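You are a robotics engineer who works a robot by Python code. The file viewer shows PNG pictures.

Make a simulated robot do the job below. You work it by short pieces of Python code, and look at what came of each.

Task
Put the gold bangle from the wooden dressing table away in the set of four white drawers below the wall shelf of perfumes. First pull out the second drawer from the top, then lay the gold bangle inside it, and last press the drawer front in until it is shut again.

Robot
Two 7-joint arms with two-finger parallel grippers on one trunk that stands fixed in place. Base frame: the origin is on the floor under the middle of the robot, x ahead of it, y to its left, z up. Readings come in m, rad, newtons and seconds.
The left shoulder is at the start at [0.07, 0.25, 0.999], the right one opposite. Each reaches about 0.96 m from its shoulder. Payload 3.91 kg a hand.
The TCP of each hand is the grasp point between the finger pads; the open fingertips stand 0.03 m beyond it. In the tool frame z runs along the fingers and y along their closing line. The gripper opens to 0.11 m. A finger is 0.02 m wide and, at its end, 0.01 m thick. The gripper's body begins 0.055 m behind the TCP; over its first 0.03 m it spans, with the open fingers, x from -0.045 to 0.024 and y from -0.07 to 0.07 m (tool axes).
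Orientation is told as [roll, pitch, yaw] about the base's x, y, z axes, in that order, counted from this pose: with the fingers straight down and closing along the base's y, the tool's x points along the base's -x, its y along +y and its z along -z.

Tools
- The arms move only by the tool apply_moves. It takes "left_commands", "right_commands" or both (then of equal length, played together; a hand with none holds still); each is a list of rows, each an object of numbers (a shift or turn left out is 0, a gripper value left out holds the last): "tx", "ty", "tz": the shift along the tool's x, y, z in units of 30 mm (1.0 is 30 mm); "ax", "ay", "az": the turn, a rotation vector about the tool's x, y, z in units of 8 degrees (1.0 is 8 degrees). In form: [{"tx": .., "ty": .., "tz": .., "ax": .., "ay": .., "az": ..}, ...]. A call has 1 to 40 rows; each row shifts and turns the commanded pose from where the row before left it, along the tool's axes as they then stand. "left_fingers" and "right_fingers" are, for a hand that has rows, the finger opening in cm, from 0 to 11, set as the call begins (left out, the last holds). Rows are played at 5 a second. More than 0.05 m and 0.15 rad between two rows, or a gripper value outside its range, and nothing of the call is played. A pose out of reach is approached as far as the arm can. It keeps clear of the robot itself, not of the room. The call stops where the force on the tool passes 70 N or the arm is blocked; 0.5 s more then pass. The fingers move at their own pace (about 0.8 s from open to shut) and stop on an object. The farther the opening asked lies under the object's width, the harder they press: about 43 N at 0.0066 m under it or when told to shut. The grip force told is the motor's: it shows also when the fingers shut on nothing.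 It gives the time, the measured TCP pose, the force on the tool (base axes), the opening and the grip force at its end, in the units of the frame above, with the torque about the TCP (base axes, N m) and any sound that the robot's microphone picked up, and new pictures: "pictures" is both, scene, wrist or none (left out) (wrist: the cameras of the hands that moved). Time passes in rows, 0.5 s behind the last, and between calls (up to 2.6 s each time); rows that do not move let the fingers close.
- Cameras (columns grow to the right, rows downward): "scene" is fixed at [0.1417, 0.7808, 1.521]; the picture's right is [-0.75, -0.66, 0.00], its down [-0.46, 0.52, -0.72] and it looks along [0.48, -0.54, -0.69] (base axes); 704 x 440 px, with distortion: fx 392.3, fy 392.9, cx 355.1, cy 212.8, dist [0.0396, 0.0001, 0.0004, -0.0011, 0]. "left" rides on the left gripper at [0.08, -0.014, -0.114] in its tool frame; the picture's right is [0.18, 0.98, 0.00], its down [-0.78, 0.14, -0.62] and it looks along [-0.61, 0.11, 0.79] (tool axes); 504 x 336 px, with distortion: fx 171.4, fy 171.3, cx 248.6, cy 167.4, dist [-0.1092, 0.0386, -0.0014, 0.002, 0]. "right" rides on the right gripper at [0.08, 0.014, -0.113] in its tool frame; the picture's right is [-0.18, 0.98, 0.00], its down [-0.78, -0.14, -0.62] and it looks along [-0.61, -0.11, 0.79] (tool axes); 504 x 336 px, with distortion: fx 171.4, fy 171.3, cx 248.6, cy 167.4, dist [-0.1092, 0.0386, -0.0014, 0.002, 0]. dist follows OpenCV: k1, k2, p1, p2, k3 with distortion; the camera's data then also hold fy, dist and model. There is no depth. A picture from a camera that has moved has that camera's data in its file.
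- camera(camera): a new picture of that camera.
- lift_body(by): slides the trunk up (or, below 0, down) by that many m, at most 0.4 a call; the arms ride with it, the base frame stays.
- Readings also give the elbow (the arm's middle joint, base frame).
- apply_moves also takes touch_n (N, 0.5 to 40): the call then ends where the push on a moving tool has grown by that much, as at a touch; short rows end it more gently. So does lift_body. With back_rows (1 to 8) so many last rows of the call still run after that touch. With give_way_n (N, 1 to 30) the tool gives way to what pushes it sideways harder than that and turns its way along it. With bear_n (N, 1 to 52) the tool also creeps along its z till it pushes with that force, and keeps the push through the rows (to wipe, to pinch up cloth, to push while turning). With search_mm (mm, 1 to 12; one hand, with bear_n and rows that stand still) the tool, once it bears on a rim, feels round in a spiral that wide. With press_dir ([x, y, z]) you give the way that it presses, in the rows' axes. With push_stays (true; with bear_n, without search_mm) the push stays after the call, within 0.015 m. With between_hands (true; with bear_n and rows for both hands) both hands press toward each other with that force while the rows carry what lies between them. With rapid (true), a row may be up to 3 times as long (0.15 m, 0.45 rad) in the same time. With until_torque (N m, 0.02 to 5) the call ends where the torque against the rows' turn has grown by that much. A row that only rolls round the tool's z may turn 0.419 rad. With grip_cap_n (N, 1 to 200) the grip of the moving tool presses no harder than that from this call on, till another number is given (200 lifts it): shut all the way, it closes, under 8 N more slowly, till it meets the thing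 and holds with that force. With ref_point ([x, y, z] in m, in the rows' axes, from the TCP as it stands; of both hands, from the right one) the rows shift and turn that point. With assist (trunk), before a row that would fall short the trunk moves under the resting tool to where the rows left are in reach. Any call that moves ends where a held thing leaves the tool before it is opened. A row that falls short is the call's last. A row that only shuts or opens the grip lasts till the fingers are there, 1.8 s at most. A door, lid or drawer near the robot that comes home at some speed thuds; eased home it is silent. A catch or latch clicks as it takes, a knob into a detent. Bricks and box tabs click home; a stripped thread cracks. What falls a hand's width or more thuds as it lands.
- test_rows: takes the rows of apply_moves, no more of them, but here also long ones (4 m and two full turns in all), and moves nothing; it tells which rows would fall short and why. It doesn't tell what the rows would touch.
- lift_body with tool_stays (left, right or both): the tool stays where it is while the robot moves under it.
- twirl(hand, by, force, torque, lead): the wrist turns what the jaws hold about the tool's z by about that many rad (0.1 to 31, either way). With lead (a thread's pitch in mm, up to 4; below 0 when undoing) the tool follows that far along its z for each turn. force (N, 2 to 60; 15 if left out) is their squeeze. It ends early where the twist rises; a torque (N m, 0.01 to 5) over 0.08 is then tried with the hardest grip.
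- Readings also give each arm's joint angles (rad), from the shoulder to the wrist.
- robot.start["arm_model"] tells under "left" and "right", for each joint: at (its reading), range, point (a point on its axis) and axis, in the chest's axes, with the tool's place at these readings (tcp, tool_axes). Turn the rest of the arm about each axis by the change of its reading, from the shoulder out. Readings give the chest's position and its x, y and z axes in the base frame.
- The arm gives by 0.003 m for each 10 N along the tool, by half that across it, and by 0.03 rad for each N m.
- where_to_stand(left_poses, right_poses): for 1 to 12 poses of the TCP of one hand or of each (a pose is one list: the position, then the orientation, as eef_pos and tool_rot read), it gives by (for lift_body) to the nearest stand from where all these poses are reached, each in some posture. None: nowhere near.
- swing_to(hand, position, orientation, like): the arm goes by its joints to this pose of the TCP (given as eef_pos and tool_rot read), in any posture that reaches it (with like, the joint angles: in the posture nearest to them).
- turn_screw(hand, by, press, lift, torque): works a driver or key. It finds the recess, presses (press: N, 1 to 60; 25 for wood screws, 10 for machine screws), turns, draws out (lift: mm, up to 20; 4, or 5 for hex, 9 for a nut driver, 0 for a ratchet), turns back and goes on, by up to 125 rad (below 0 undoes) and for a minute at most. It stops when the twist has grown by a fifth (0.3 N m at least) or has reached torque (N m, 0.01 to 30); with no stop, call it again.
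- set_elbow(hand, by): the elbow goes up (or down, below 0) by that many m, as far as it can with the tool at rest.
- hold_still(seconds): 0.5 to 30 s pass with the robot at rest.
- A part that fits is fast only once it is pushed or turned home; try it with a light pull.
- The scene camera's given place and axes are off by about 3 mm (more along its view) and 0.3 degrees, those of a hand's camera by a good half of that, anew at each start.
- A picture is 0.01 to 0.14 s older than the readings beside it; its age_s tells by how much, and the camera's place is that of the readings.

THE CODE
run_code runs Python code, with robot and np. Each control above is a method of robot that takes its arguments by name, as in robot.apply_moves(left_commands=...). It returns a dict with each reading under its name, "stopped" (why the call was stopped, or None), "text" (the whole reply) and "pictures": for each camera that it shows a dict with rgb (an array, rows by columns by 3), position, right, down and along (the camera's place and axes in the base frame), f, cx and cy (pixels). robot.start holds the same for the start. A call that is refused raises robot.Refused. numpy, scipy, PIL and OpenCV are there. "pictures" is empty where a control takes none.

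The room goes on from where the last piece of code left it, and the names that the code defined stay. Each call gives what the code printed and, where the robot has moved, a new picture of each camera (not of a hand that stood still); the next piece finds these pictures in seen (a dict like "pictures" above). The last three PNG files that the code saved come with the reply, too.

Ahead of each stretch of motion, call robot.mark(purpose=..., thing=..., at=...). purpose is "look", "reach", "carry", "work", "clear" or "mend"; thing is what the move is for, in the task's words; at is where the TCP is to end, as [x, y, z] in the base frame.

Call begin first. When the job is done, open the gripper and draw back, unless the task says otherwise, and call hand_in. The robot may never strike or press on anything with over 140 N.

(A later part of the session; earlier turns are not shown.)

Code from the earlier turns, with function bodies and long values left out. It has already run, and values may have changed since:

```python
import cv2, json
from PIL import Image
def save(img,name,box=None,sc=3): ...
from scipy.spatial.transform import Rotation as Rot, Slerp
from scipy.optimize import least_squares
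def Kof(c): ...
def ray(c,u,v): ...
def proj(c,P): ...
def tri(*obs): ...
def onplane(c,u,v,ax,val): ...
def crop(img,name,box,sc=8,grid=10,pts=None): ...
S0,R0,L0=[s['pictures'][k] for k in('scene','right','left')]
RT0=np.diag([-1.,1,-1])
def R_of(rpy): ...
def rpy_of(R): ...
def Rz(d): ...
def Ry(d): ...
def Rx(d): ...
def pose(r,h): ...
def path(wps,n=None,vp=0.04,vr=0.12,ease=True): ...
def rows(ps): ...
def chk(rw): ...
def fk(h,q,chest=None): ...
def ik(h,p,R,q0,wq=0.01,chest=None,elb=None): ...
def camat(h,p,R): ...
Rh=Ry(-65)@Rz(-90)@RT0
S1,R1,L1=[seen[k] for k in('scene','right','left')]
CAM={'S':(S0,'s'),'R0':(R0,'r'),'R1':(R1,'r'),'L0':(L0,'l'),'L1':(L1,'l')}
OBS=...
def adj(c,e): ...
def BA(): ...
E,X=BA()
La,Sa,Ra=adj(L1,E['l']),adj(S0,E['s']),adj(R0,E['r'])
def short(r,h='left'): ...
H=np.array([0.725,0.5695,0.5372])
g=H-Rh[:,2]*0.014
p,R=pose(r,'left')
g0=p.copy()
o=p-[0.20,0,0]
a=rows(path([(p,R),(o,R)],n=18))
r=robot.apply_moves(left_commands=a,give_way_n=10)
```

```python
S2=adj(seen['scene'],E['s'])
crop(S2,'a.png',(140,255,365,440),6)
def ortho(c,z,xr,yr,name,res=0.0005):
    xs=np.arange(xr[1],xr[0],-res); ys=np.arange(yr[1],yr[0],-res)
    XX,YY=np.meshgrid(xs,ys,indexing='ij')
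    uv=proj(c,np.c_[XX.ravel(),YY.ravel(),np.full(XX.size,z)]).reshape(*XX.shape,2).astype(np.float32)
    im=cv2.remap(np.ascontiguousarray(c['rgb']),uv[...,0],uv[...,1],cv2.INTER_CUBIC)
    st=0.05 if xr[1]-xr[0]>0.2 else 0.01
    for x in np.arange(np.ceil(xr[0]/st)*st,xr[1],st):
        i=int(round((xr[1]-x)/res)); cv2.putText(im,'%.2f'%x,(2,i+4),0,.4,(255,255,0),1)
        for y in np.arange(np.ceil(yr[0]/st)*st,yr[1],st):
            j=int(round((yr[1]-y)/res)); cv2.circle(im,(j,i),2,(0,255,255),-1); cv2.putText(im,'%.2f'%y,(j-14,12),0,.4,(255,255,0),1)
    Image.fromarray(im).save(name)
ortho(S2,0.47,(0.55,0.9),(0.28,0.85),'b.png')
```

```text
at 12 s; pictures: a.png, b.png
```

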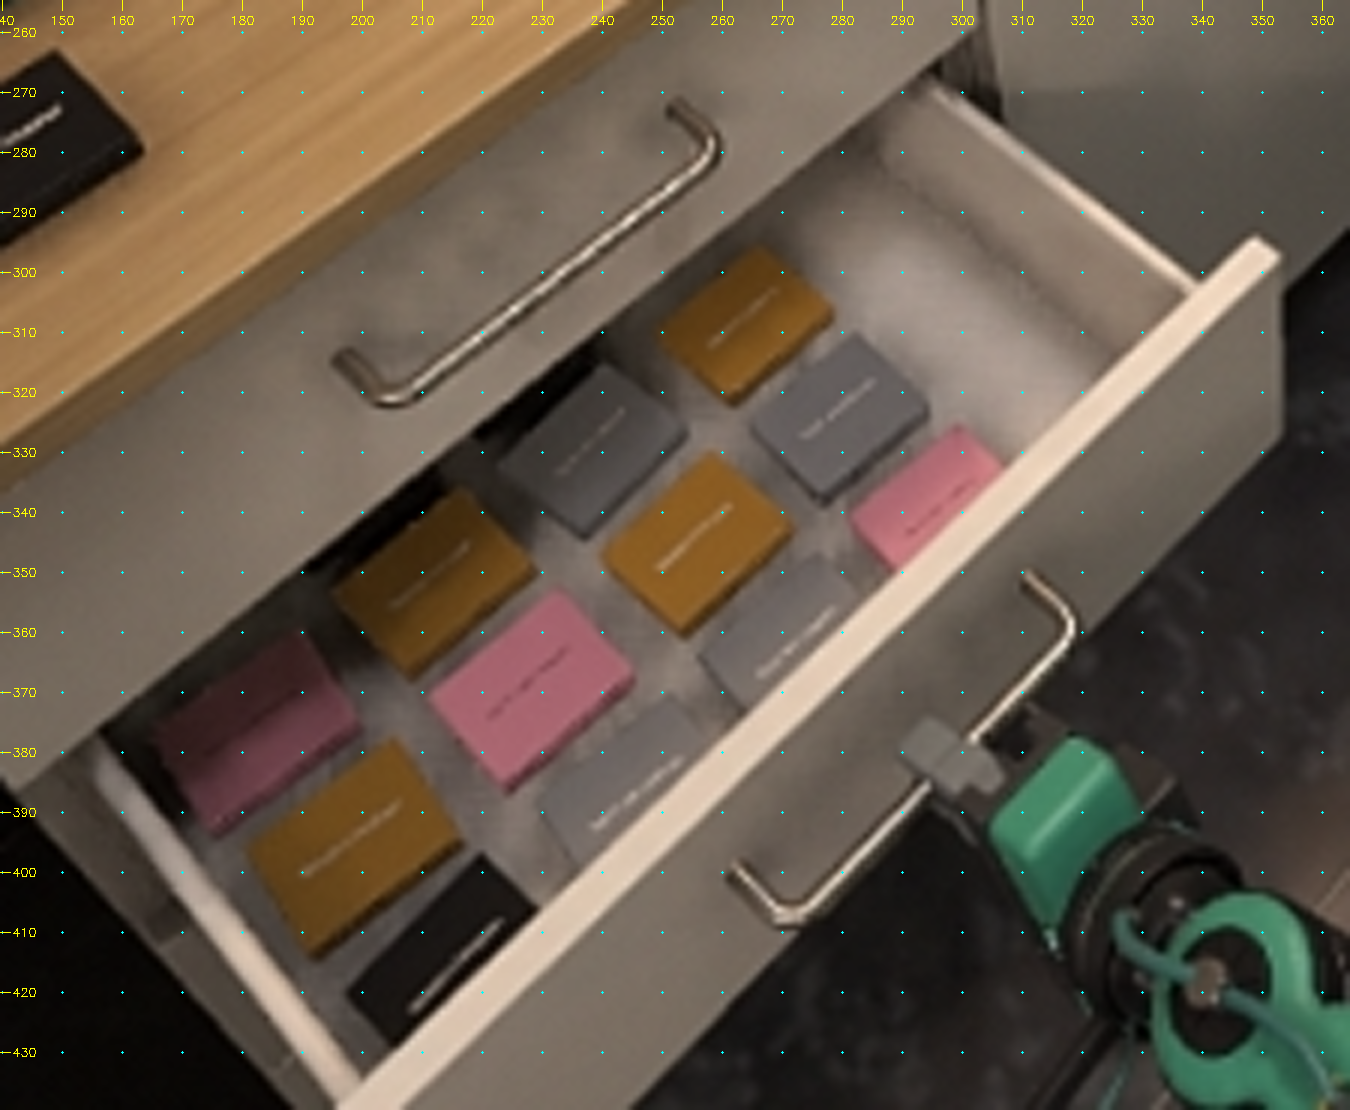

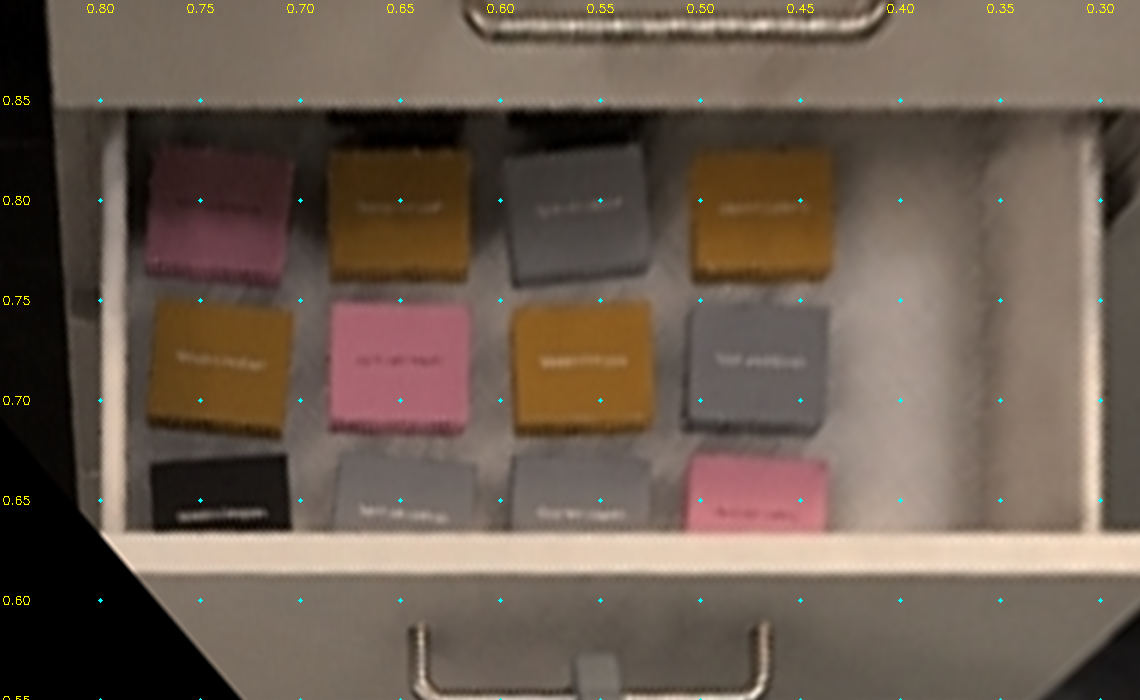

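```python
p,R=pose(r,'left'); pA=p.copy()
o=p-[0.095,0,0]
robot.mark(purpose='work',thing='second drawer from the top',at=list(map(float,o)))
a=rows(path([(p,R),(o,R)],n=12,ease=False))
print(robot.test_rows(left_commands=a)['text'])
r=robot.apply_moves(left_commands=a,touch_n=15); short(r)
```

```text
every row is in reach
stopped None
time: 16.4
left_eef_pos: [0.4158, 0.5689, 0.5439]
left_tool_rot: [1.138, -0.002, -1.569]
left_force: [1.6, -2.4, 0.1]
left_ft_torque: [-0.27, -0.01, -0.01]
left_finger_gap: 0.0097
left_finger_force: 43.0
left_joint angles: [-0.723, 0.848, 0.222, 1.761, -0.304, 0.002, -0.398]
left_elbow: [-0.0866, 0.5522, 0.7892]
left joints allow a turn about the tool's z of: [5.061, -6.283]
chest position: [0.0018, 0.0014, 0.9998]
at 16 s; pictures: scene, left
```

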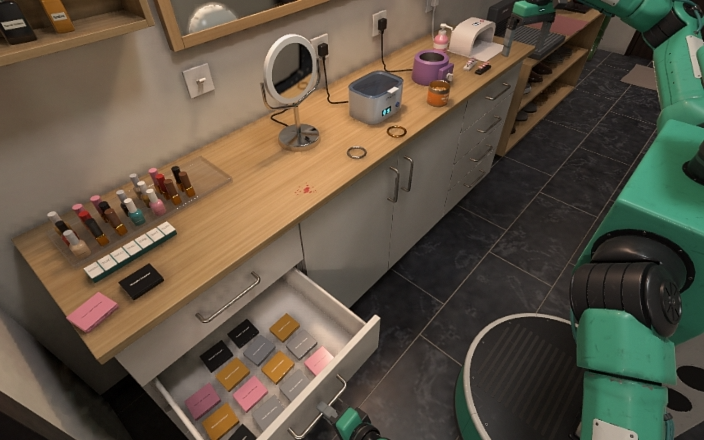

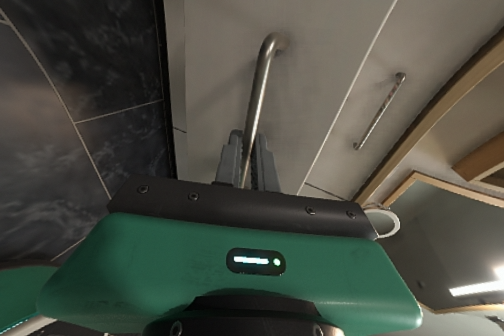

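```python
S3=adj(seen['scene'],E['s']); pB=pose(r,'left')[0]; print(g0-pB,pA-pB)
crop(S3,'a.png',(140,255,390,440),6)
ortho(S3,0.47,(0.45,0.9),(0.28,0.85),'b.png')
# depth by the drawer's known shift
def samp(c,P):
    uv=proj(c,P).astype(np.float32).reshape(100,-1,2)
    return cv2.remap(np.ascontiguousarray(c['rgb']).astype(np.float32),uv[...,0],uv[...,1],cv2.INTER_CUBIC)
def feat(im):
    l=np.log(im.clip(5)); return np.stack([l[...,0]-l[...,2],l[...,0]-l[...,1]],-1).ravel()
XX,YY=np.meshgrid(np.linspace(.665,.80,100),np.linspace(.42,.76,200),indexing='ij')
for z in np.arange(0.44,0.51,0.005):
    P=np.c_[XX.ravel(),YY.ravel(),np.full(XX.size,z)]
    print(round(z,3),np.corrcoef(feat(samp(S2,P)),feat(samp(S3,P-[pA[0]-pB[0],0,0])))[0,1].round(4))
```

```text
[ 0.2964 -0.0004 -0.0006] [0.0965 0.0002 0.0002]
0.44 0.9809
0.445 0.9825
0.45 0.9815
0.455 0.9786
0.46 0.974
0.465 0.9677
0.47 0.959
0.475 0.9501
0.48 0.9414
0.485 0.9332
0.49 0.9259
0.495 0.9191
0.5 0.9126
0.505 0.9046
0.51 0.9002
at 16 s; pictures: a.png, b.png
```

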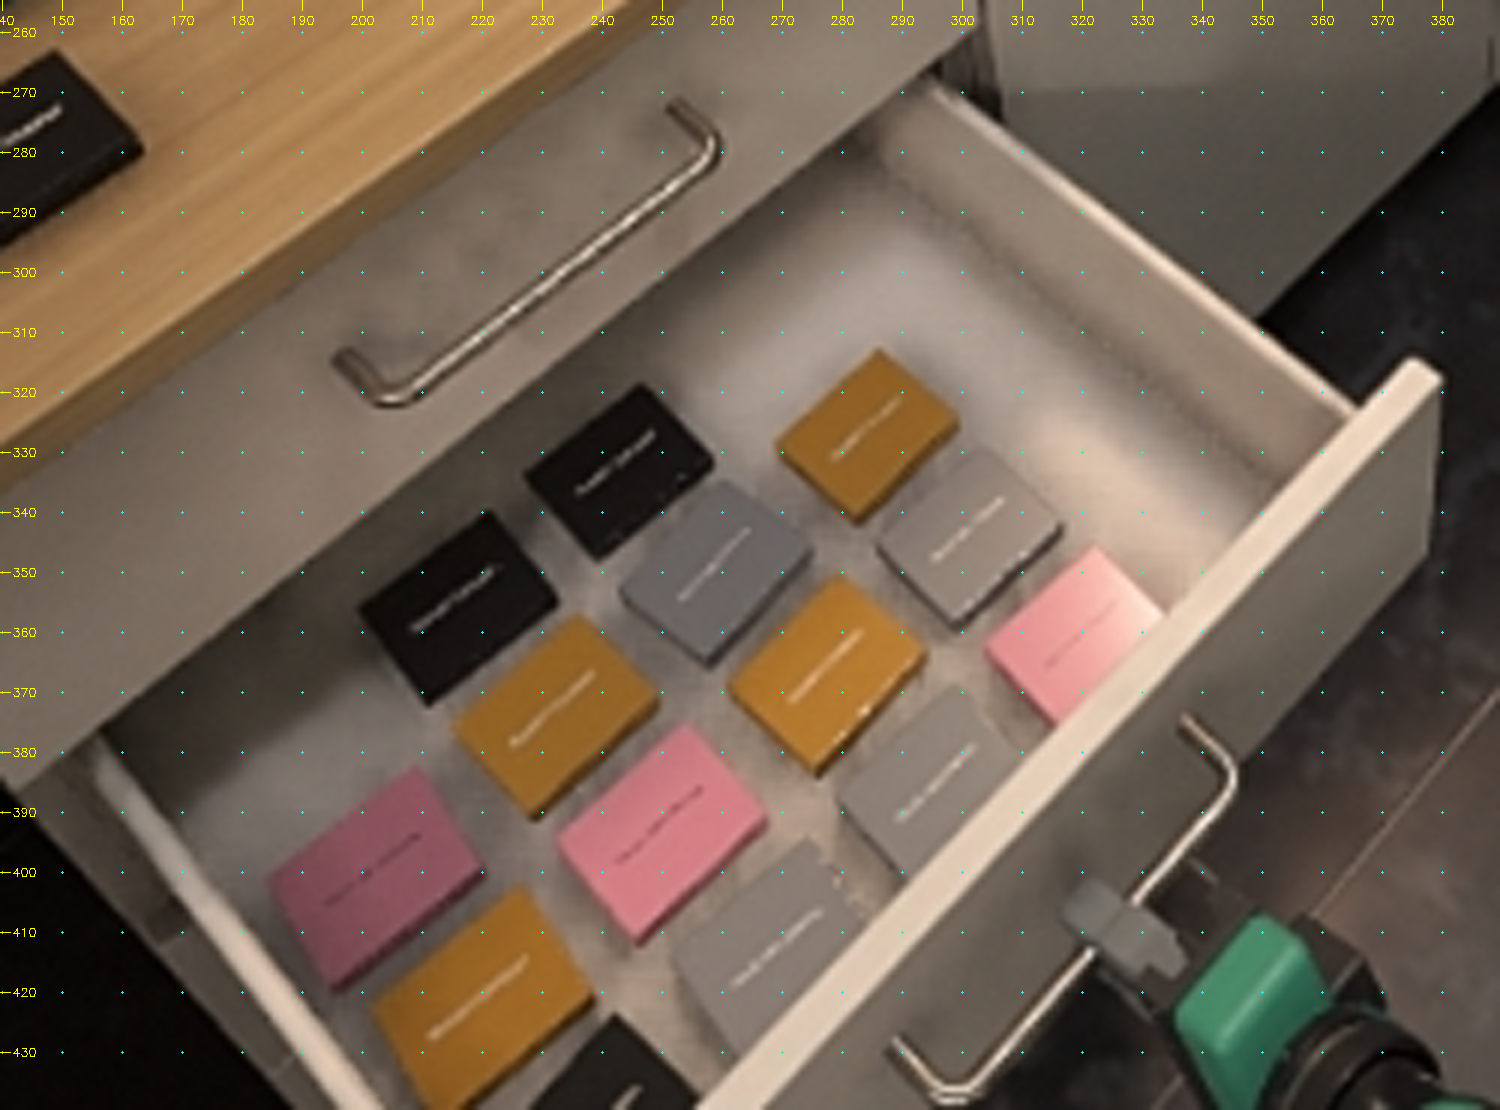

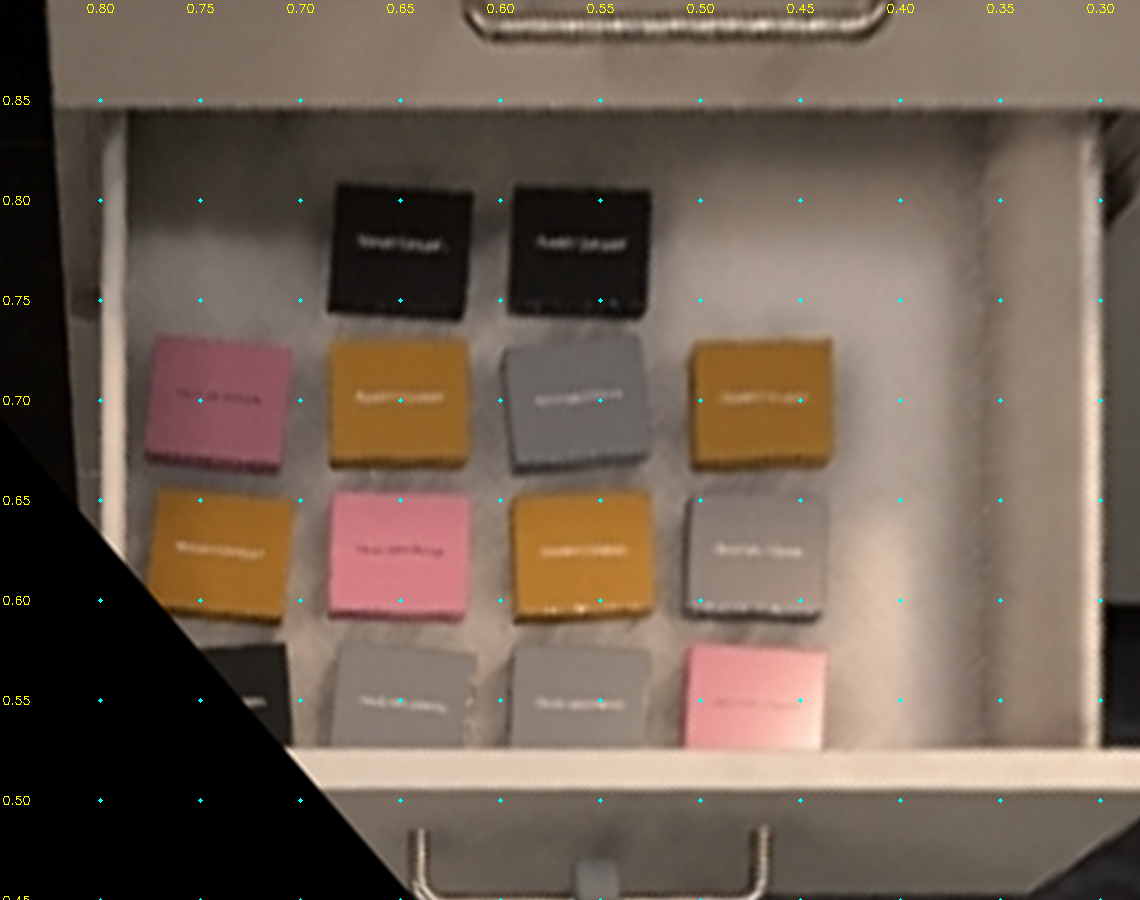

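```python
p,R=pose(r,'left')
bk=p-R[:,2]*0.05
B=X['gold'].copy()
def graspR(yaw,tilt): return Rz(yaw)@Ry(-tilt)@RT0
for yaw,tilt in [(-29,25),(-40,25),(-35,23)]:
  Rb=graspR(yaw,tilt); pb=np.r_[B[:2],0.807]+Rz(yaw)@[0.005,0,0]-Rb[:,2]*0.03
  for name,mid in {'a':[((.40,.52,.70),graspR(-60,40)@np.eye(3)),((.60,.25,.82),graspR(-35,35))],
                   'b':[((.40,.53,.70),Ry(-55)@Rz(-70)@RT0),((.62,.25,.80),Ry(-40)@Rz(-40)@RT0)],
                   'c':[((.40,.53,.70),Ry(-55)@Rz(-70)@RT0),((.62,.25,.88),Ry(-40)@Rz(-40)@RT0)],
                   'd':[((.40,.53,.70),Ry(-55)@Rz(-70)@RT0),((.60,.10,.78),Ry(-40)@Rz(-40)@RT0)]}.items():
    ch=[(p,R)]+path([(bk,R)]+[(np.array(m[0]),m[1]) for m in mid]+[(pb+[-.03,.02,.07],Rb)],n=24,ease=False)+[(pb,Rb)]
    print(yaw,tilt,name,robot.test_rows(left_commands=rows(ch))['text'])
```

```text
-29 25 a left hand would fall short: row 20, 21, 22, 23, 24, 25, 26 (row 20: joint 1, 2 at its end (1 is at the shoulder); short by 0.004 m and 0.0 rad; another posture of the arm reaches the last pose; with assist the robot looks for a place from which the rows are in reach)
-29 25 b every row is in reach
-29 25 c every row is in reach
-29 25 d every row is in reach
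-40 25 a left hand would fall short: row 21, 22, 23, 24, 25, 26 (row 21: joint 1, 2 at its end (1 is at the shoulder); short by 0.05 m and 0.017 rad; another posture of the arm reaches the last pose; with assist the robot looks for a place from which the rows are in reach)
-40 25 b every row is in reach
-40 25 c every row is in reach
-40 25 d every row is in reach
-35 23 a left hand would fall short: row 20, 21, 22, 23, 24, 25, 26 (row 20: joint 1, 2 at its end (1 is at the shoulder); short by 0.004 m and 0.0 rad; another posture of the arm reaches the last pose; with assist the robot looks for a place from which the rows are in reach)
-35 23 b every row is in reach
-35 23 c every row is in reach
-35 23 d every row is in reach
at 16 s; pictures: scene
```

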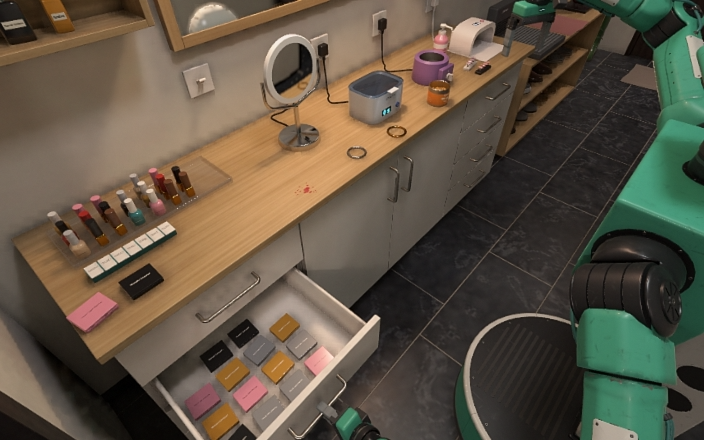

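```python
def handpts(gap):
    P=[]
    for sx in(-.01,.01):
        for sy in(-1,1):
            for z in(0.03,0,-.03): P+= [[sx,sy*gap/2,z],[sx,sy*(gap/2+.012),z]]
    for x in(-.045,-.01,.024):
        for y in(-.085,-.04,0,.04,.085):
            for z in(-.055,-.085,-.12): P.append([x,y,z])
    for dx in(-.022,.022):
        for dy in(-.025,.025):
            for dz in(-.025,.015): P.append([.085+dx,-.014+dy,-.118+dz])
    return np.array(P)
BOX={'front':([.462,.322,.437],[.481,.817,.598]),'handle':([.424,.485,.532],[.462,.655,.542]),'rwall':([.48,.34,.45],[.76,.3525,.57]),
     'table':([.735,-1.2,.775],[1.19,.835,.802]),'cab':([.758,-1.2,.1],[1.19,.82,.78]),'h1':([.72,.485,.694],[.758,.655,.704]),
     'cleaner':([.85,-.30,.8],[1.0,-.12,.93]),'boxes':([.5,.436,.458],[.75,.78,.47])}
def clear(ps,gap):
    hp=handpts(gap); out={}
    W=np.concatenate([p+hp@R.T for p,R in ps])
    for k,(lo,hi) in BOX.items(): out[k]=round(float(np.linalg.norm(np.maximum(np.maximum(np.array(lo)-W,W-np.array(hi)),0),axis=1).min()),3)
    return out
for yaw,tilt in [(-32,18),(-32,20),(-32,22),(-32,24)]:
    Rb=graspR(yaw,tilt); pb=np.r_[B[:2],0.806]+Rz(yaw)@[0.005,0,0]-Rb[:,2]*0.03
    preB=pb-Rb[:,2]*0.05
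    ps=path([(bk,R),(np.array([.41,.53,.69]),Ry(-55)@Rz(-72)@RT0),(np.array([.61,.24,.85]),Ry(-38)@Rz(-45)@RT0),(pb+[-.06,.07,.075],graspR(yaw,tilt+3)),(preB,Rb)],n=34)
    print(yaw,tilt,chk(rows(ps)),clear(ps,.09),robot.test_rows(left_commands=rows([(p,R)]+ps+[(pb,Rb),(pb+[.004,-.003,-.005],Rb)]))['text'])
```

```text
-32 18 (34, np.float64(0.0332), np.float64(0.079)) {'front': 0.041, 'handle': 0.04, 'rwall': 0.152, 'table': 0.048, 'cab': 0.07, 'h1': 0.189, 'cleaner': 0.04, 'boxes': 0.128} every row is in reach
-32 20 (34, np.float64(0.0331), np.float64(0.079)) {'front': 0.041, 'handle': 0.04, 'rwall': 0.152, 'table': 0.048, 'cab': 0.07, 'h1': 0.189, 'cleaner': 0.041, 'boxes': 0.128} every row is in reach
-32 22 (34, np.float64(0.0331), np.float64(0.079)) {'front': 0.041, 'handle': 0.04, 'rwall': 0.152, 'table': 0.047, 'cab': 0.069, 'h1': 0.189, 'cleaner': 0.043, 'boxes': 0.128} every row is in reach
-32 24 (34, np.float64(0.033), np.float64(0.079)) {'front': 0.041, 'handle': 0.04, 'rwall': 0.152, 'table': 0.046, 'cab': 0.068, 'h1': 0.189, 'cleaner': 0.045, 'boxes': 0.128} every row is in reach
at 16 s; pictures: scene
```

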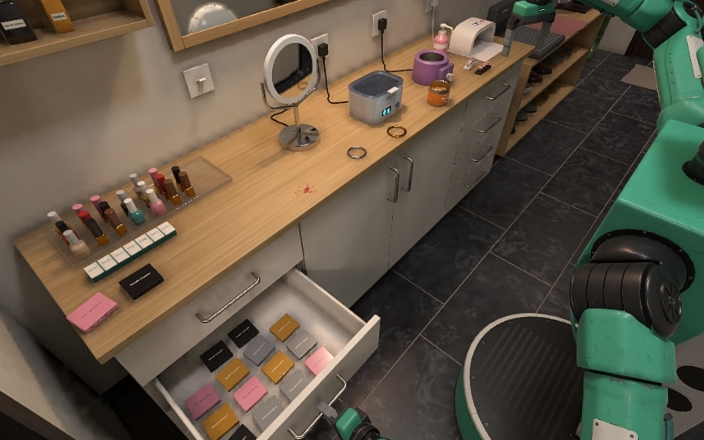

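```python
yaw,tilt=-32,21
Rb=graspR(yaw,tilt); pb=np.r_[B[:2],0.806]+Rz(yaw)@[0.005,0,0]-Rb[:,2]*0.03
preB=pb-Rb[:,2]*0.05
robot.mark(purpose='clear',thing='handle of the second drawer from the top',at=list(map(float,bk)))
r=robot.apply_moves(left_commands=[{'tx':0},{'tx':0}]+rows(path([(p,R),(bk,R)],n=4)),left_fingers=3.6); short(r)
ps=path([pose(r,'left'),(np.array([.41,.53,.69]),Ry(-55)@Rz(-72)@RT0),(np.array([.61,.24,.85]),Ry(-38)@Rz(-45)@RT0),(pb+[-.06,.07,.075],graspR(yaw,tilt+3)),(preB,Rb)],n=32)
t=robot.test_rows(left_commands=rows(ps+[(pb,Rb)]))['text']; print(t,chk(rows(ps)))
if r['stopped'] is None and t.startswith('every'):
    robot.mark(purpose='reach',thing='gold bangle',at=list(map(float,pb)))
    r=robot.apply_moves(left_commands=rows(ps),left_fingers=9); short(r); print(preB,rpy_of(Rb))
```

```text
stopped None
time: 18.4
left_eef_pos: [0.3701, 0.5701, 0.5653]
left_tool_rot: [1.132, 0.008, -1.57]
left_force: [-0.4, 0.8, 0.3]
left_ft_torque: [-0.02, 0.02, -0.01]
left_finger_gap: 0.0358
left_finger_force: 0.0
left_joint angles: [-0.904, 0.813, 0.358, 1.864, -0.305, 0.019, -0.4]
left_elbow: [-0.1316, 0.5431, 0.8175]
left joints allow a turn about the tool's z of: [3.665, -5.061]
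chest position: [0.0015, 0.0015, 0.9998]
every row is in reach (32, np.float64(0.0352), np.float64(0.085))
stopped None
time: 26.7
left_eef_pos: [0.763, -0.1378, 0.8851]
left_tool_rot: [-0.004, -0.373, -0.56]
left_force: [-1.4, -0.5, -0.5]
left_ft_torque: [-0.02, -0.01, 0.04]
left_finger_gap: 0.0896
left_finger_force: 0.1
left_joint angles: [1.391, -0.215, -0.874, 0.815, 0.803, -1.574, 0.257]
left_elbow: [0.453, 0.1507, 0.9429]
left joints allow a turn about the tool's z of: [3.316, -2.967]
chest position: [0.0048, -0.002, 0.9995]
[ 0.7655 -0.1379  0.8807] [ 0.     -0.3665 -0.5585]
at 27 s; pictures: scene, left
```

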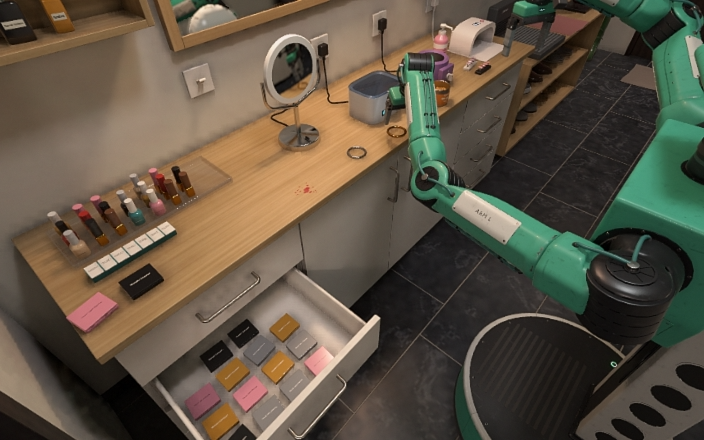

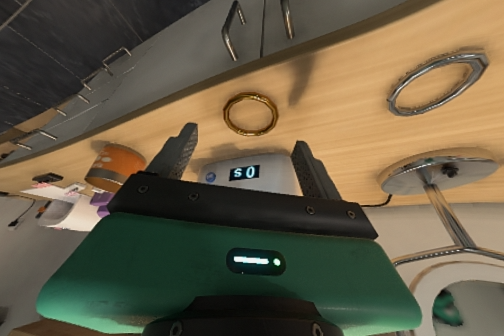

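```python
L2=seen['left']; S4=seen['scene']; R2=robot.camera(camera='right')['pictures']['right']
th=np.linspace(0,2*np.pi,24,endpoint=False)
ring=lambda c,rad: c+np.c_[np.cos(th),np.sin(th),0*th]*rad
crop(L2,'a.png',(170,80,320,190),9,pts=proj(adj(L2,E['l']),ring(B,0.030)))
p,R=pose(r,'left')
tips=[p+R@np.array([x,y,0.03]) for x in(-.01,.01) for y in(-.045,.045)]
crop(R2,'b.png',(340,40,504,200),7,pts=proj(adj(R2,E['r']),np.r_[ring(B,0.030),tips]))
crop(L2,'c.png',(200,0,320,80),9)
```

```text
at 27 s; pictures: a.png, b.png, c.png
```

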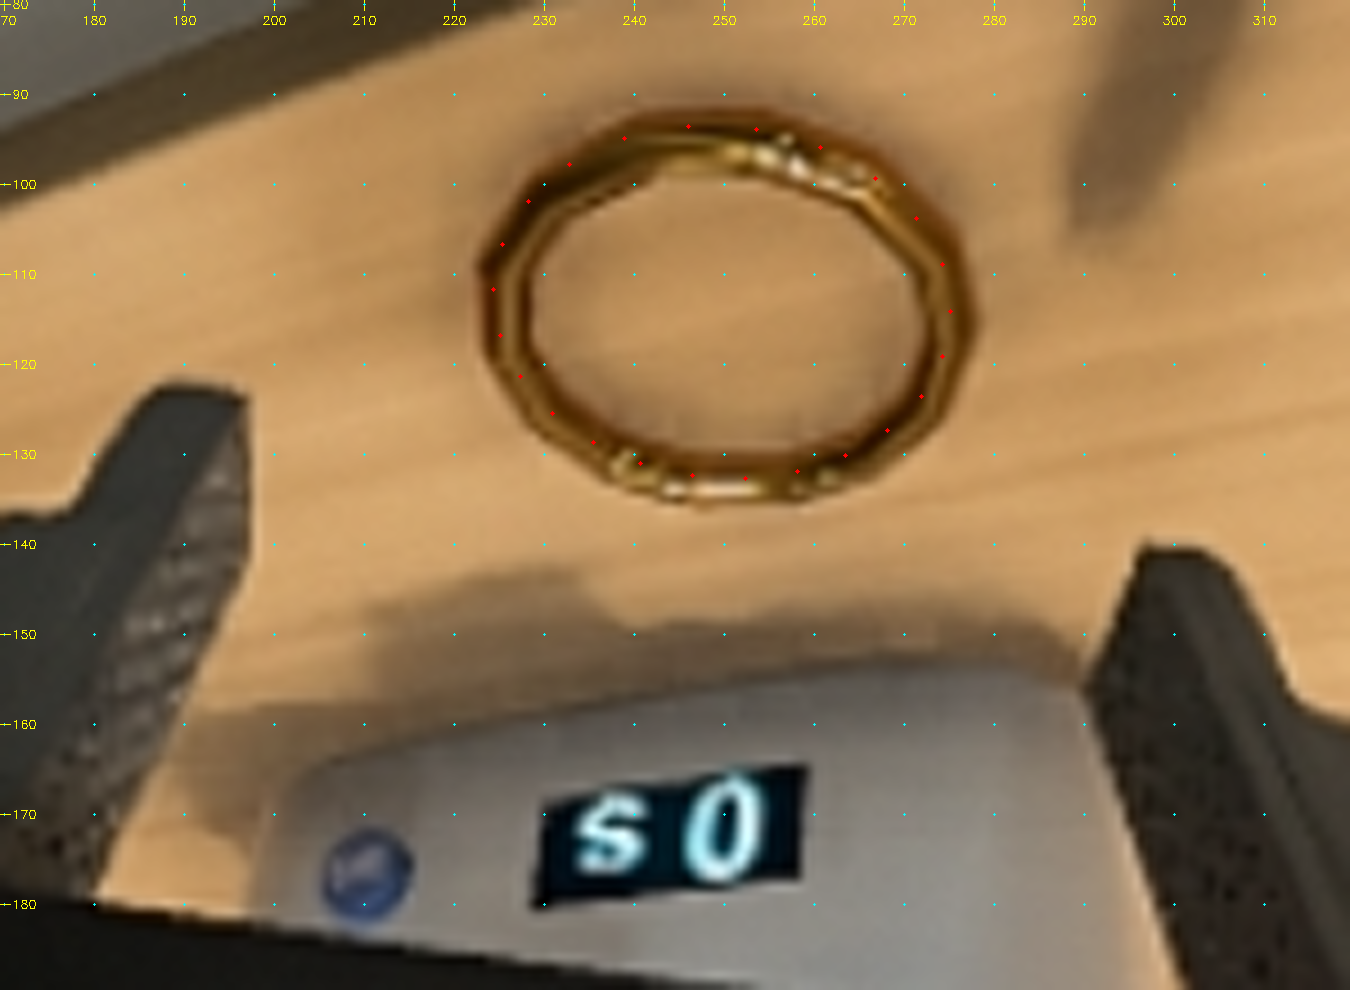

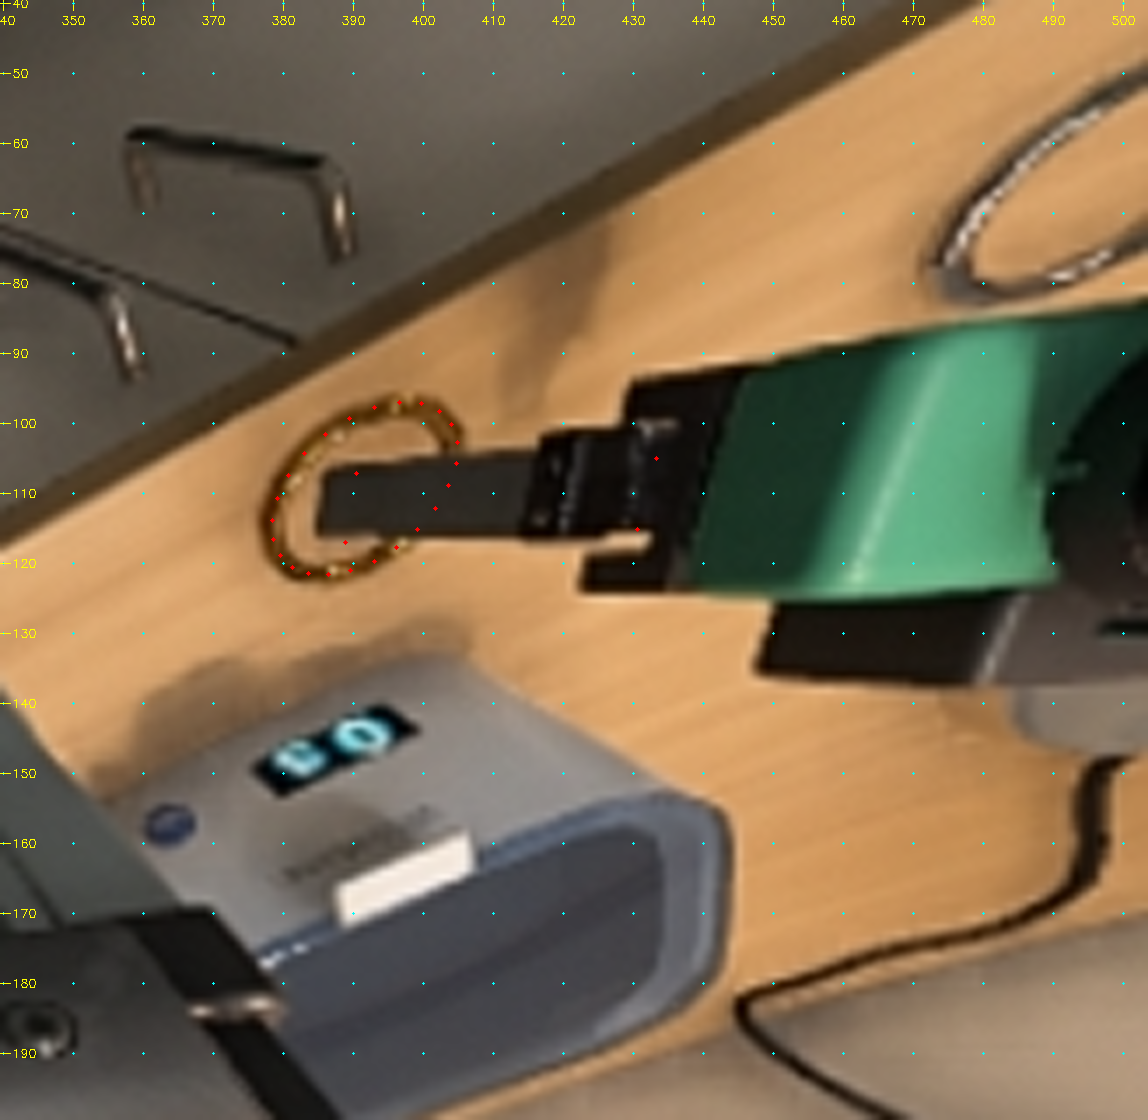

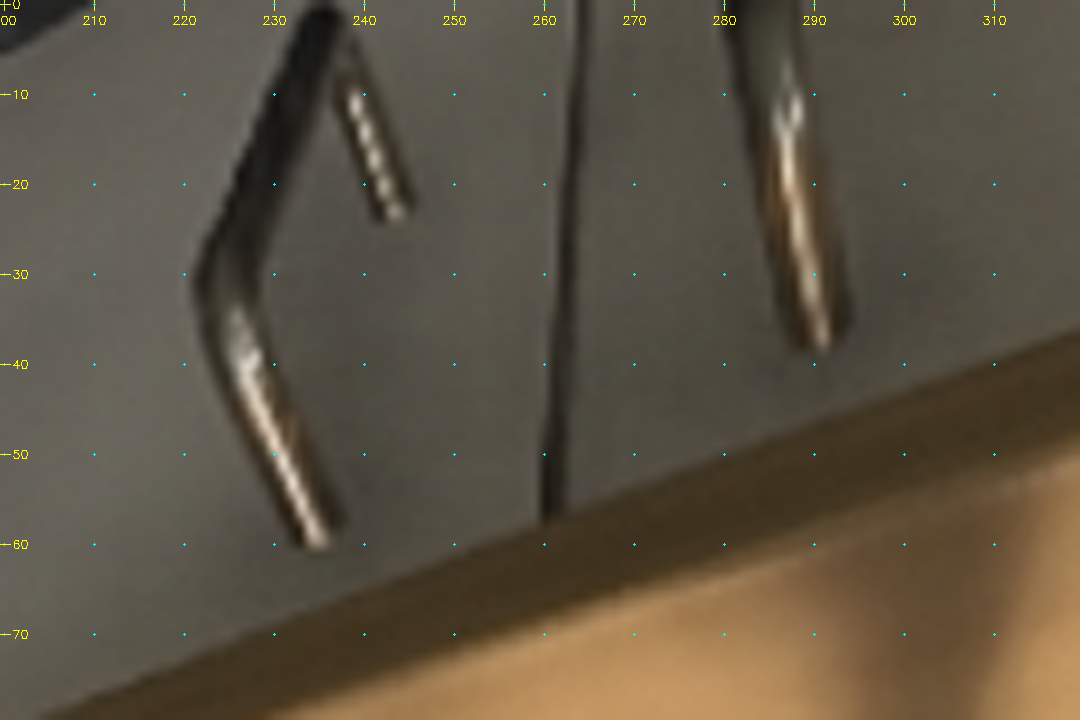

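```python
cl=[(225.5,112),(274.8,116.5),(248.5,95.4),(250.5,132.6),(231,101.3),(268,102.4),(232,126.3),(269.3,126.2)]
def fitring(c,uvs,z):
    P=np.array([onplane(c,*uv,2,z) for uv in uvs])[:,:2]
    o=least_squares(lambda x:np.linalg.norm(P-x[:2],axis=1)-x[2],np.r_[P.mean(0),.03]); return o.x
La2=adj(L2,E['l']); x=fitring(La2,cl,B[2]); print(x)
CAM['L2']=(L2,'l')
OBS['gold']['L2']=tuple(proj(La2,np.r_[x[:2],B[2]])[0])
OBS['disp']['L2']=(244,172.6); OBS['dLtop']['L2']=(290.5,36.6); OBS['dRtop']['L2']=(234.8,58.8)
E,X=BA(); print(E); print(X['gold'],X['silver'],X['h2L'],X['h2R'])
La2=adj(L2,E['l']); print(fitring(La2,cl,X['gold'][2]))
print(proj(La2,tips))
```

```text
[ 0.7869 -0.1506  0.0291]
rms 0.46913402969639884
{'s': array([-0.0006,  0.0002,  0.0043, -0.003 , -0.0016,  0.    ]), 'r': array([ 0.0005,  0.0005, -0.0007, -0.0039, -0.0003,  0.0023]), 'l': array([ 0.0004,  0.0008,  0.0008, -0.0024,  0.004 , -0.0023])}
[ 0.7861 -0.1505  0.8057] [0.807  0.0252 0.8059] [0.758  0.6495 0.5367] [0.7581 0.4898 0.5368]
[ 0.7864 -0.1509  0.029 ]
[[199.6916 142.8825]
 [289.4397 156.8399]
 [200.0831 123.6999]
 [296.2101 139.7675]]
at 27 s; pictures: none, as the robot has not moved
```

```python
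B=np.array([0.7866,-0.1503,0.8057])
pb=np.r_[B[:2],0.8062]+Rz(yaw)@[0.006,0,0]-Rb[:,2]*0.03
robot.mark(purpose='reach',thing='gold bangle',at=list(map(float,pb)))
ps=path([pose(r,'left'),(pb+[0,0,0.005],Rb)],n=11,ease=False)+path([(pb+[0,0,0.005],Rb),(pb-[0,0,0.005],Rb)],n=8,ease=False)[1:]
r=robot.apply_moves(left_commands=rows(ps),touch_n=3); short(r); print(pb)
p,R=pose(r,'left'); print([p+R@np.array([.01,y,0.03]) for y in(-.045,.045)])
```

```text
stopped stopped in row 19 (left hand): the force on the tool changed by as much as was asked; the commanded pose now lies on the row's line, as far along as the tool got
time: 31.1
left_eef_pos: [0.7837, -0.1479, 0.8317]
left_tool_rot: [0.0, -0.365, -0.56]
left_force: [1.0, -1.0, 1.2]
left_ft_torque: [-0.01, -0.04, 0.01]
left_finger_gap: 0.0896
left_finger_force: 0.1
left_joint angles: [1.377, -0.281, -0.885, 0.621, 0.775, -1.445, 0.18]
left_elbow: [0.4445, 0.1257, 0.9386]
left joints allow a turn about the tool's z of: [3.142, -2.967]
chest position: [0.0048, -0.0021, 0.9995]
stopped in row 19 (left hand): the force on the tool changed by as much as was asked; the commanded pose now lies on the row's line, as far along as the tool got
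[ 0.7826 -0.1478  0.8342]
[array([ 0.761 , -0.1868,  0.8001]), array([ 0.8088, -0.1105,  0.8001])]
at 31 s; pictures: scene, left
```

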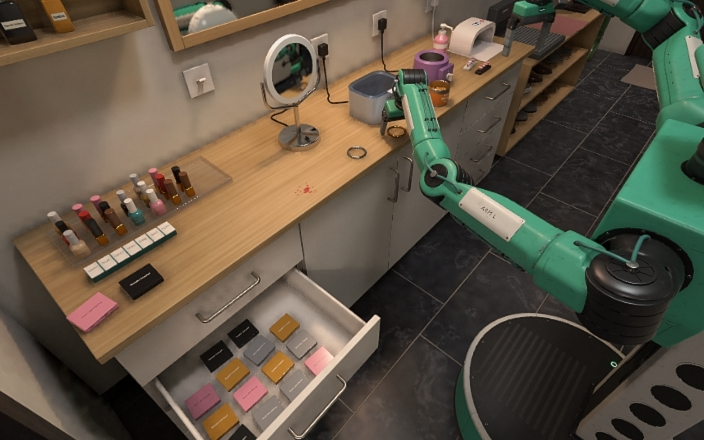

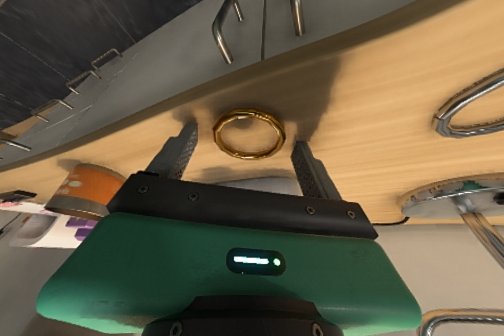

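```python
L3=seen['left']
crop(L3,'a.png',(170,90,320,185),9,pts=proj(adj(L3,E['l']),ring(B,0.029)))
R3=robot.camera(camera='right')['pictures']['right']
crop(R3,'b.png',(345,70,460,150),9)
```

```text
at 31 s; pictures: a.png, b.png
```

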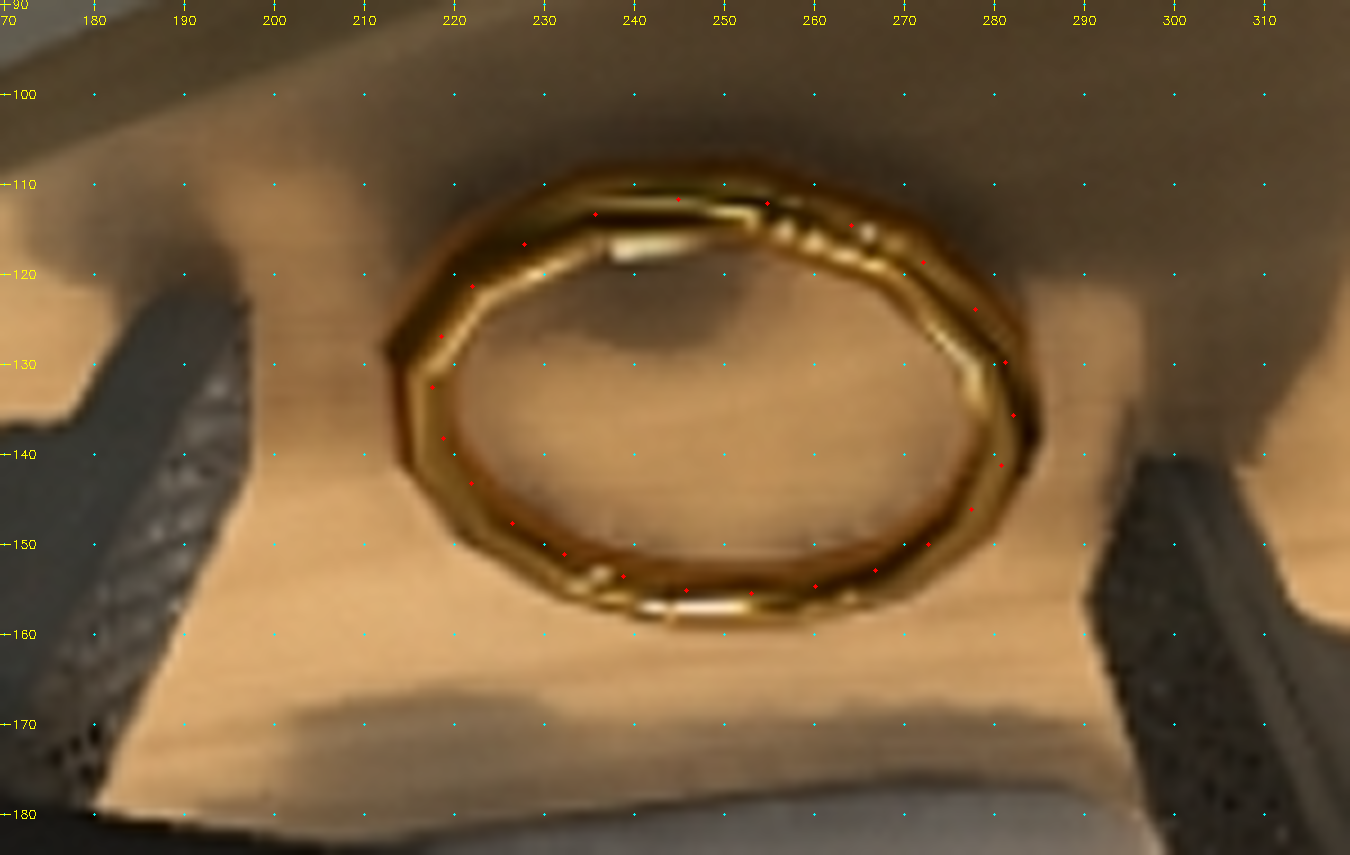

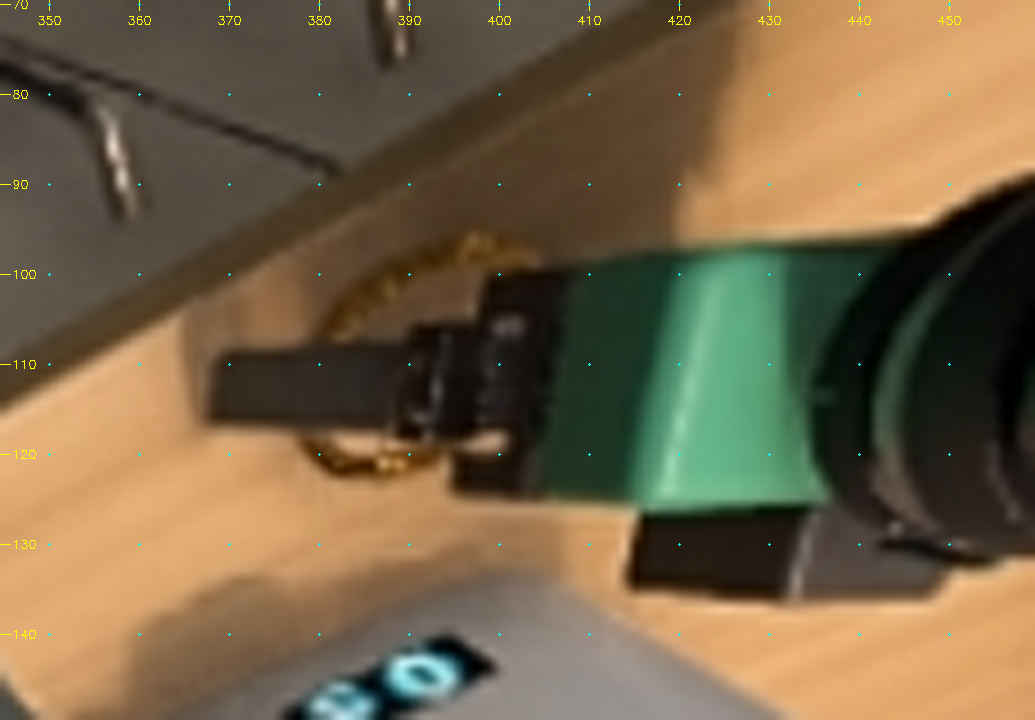

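```python
p,R=pose(r,'left')
a=rows([(p,R),(p+R[:,1]*0.0012+[0,0,0.0003],R)])+[{'tx':0}]*3
r=robot.apply_moves(left_commands=a,left_fingers=0,grip_cap_n=22); short(r)
pG,RG=pose(r,'left')
```

```text
stopped None
time: 32.4
left_eef_pos: [0.7853, -0.1476, 0.8329]
left_tool_rot: [0.0, -0.363, -0.56]
left_force: [0.4, 1.1, 0.7]
left_mean force: [0.04, -0.57, 1.3]
left_ft_torque: [-0.05, 0.02, 0.02]
left_finger_gap: 0.0665
left_finger_force: 6.7
left_joint angles: [1.377, -0.279, -0.883, 0.621, 0.775, -1.447, 0.178]
left_elbow: [0.4478, 0.1229, 0.9358]
left joints allow a turn about the tool's z of: [3.142, -2.967]
chest position: [0.0047, -0.002, 0.9995]
at 32 s; pictures: scene, left
```

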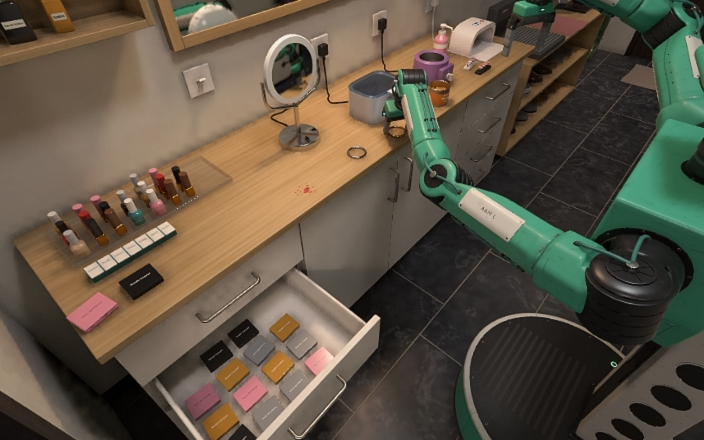

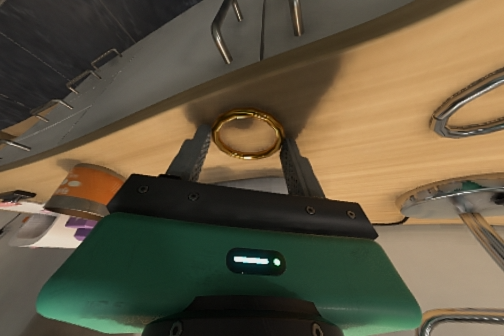

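```python
c=robot.camera(camera='left'); print(c['text'])
L4=c['pictures']['left']
crop(L4,'a.png',(170,90,320,185),9,pts=proj(adj(L4,E['l']),ring(B,0.029)))
off=RG.T@(B-pG); print(off)
Rp=Rz(-90-np.degrees(rpy_of(RG)[2]))@RG
C=np.array([0.615,0.394,0.4625]); pp=C-Rp@off; print(pp)
up=pG+[-.012,.008,0.05]
ps=path([(up,RG),(np.array([.70,0.0,.90]),Rz(-12)@RG),(np.array([.615,.30,.82]),Rz(-45)@RG),(pp+[-0.005,0.003,.19],Rp),(pp+[0,0.003,.07],Rp)],n=30)
print(chk(rows(ps)),clear(ps+[(pp,Rp)],.08))
print(robot.test_rows(left_commands=rows([(pG,RG)]+ps+[(pp,Rp)]))['text'])
q=np.array(r['left_joint angles'])
for i,(p_,R_) in enumerate(ps+[(pp,Rp)]):
    q,e=ik('left',p_,R_,q)
    if i%4==0 or i>29: print(i,q,round(e,3),fk('left',q)[2][3],fk('left',q)[2][5])
```

```text
taken
[ 0.0073 -0.0016  0.0263]
[0.6166 0.3965 0.4897]
(30, np.float64(0.0318), np.float64(0.05)) {'front': 0.051, 'handle': 0.08, 'rwall': 0.021, 'table': 0.037, 'cab': 0.056, 'h1': 0.029, 'cleaner': 0.035, 'boxes': 0.034}
every row is in reach
0 [ 1.422  -0.2602 -0.8605  0.6793  0.7974 -1.5331  0.1991] 0.0 [0.4501 0.1325 0.9571] [ 0.7161 -0.1038  1.0605]
4 [ 1.3089 -0.0481 -0.8391  1.1018  0.8563 -1.7022  0.2016] 0.0 [0.4585 0.216  0.9108] [ 0.6811 -0.0317  1.0732]
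8 [ 1.2023  0.1945 -0.7671  1.4471  0.9884 -1.822   0.0846] 0.0 [0.4438 0.3139 0.8724] [0.6433 0.0778 1.0766]
12 [ 1.0813  0.4418 -0.6663  1.6539  1.1527 -1.8605 -0.155 ] 0.0 [0.4012 0.4101 0.8427] [0.6153 0.1981 1.0584]
16 [ 0.9436  0.666  -0.5667  1.7185  1.296  -1.8408 -0.4858] 0.0 [0.34   0.489  0.8265] [0.5991 0.3115 1.0231]
20 [ 0.823   0.809  -0.5176  1.6405  1.3673 -1.7871 -0.8596] 0.0 [0.2896 0.5329 0.8214] [0.6024 0.4019 0.9706]
24 [ 0.6881  0.8577 -0.5323  1.4756  1.3549 -1.6639 -1.2339] 0.0 [0.2545 0.5462 0.8041] [0.6104 0.4661 0.869 ]
28 [ 0.6047  0.7857 -0.5812  1.32    1.2833 -1.508  -1.3787] 0.0 [0.2492 0.5255 0.7716] [0.6149 0.467  0.763 ]
30 [ 0.594   0.7608 -0.593   1.2673  1.2675 -1.4705 -1.4148] 0.0 [0.2505 0.5181 0.7639] [0.6165 0.467  0.7373]
31 [ 0.5703  0.6859 -0.6222  1.1134  1.2325 -1.366  -1.5136] 0.0 [0.2551 0.4948 0.7431] [0.6165 0.464  0.6673]
at 32 s; pictures: scene, a.png
```

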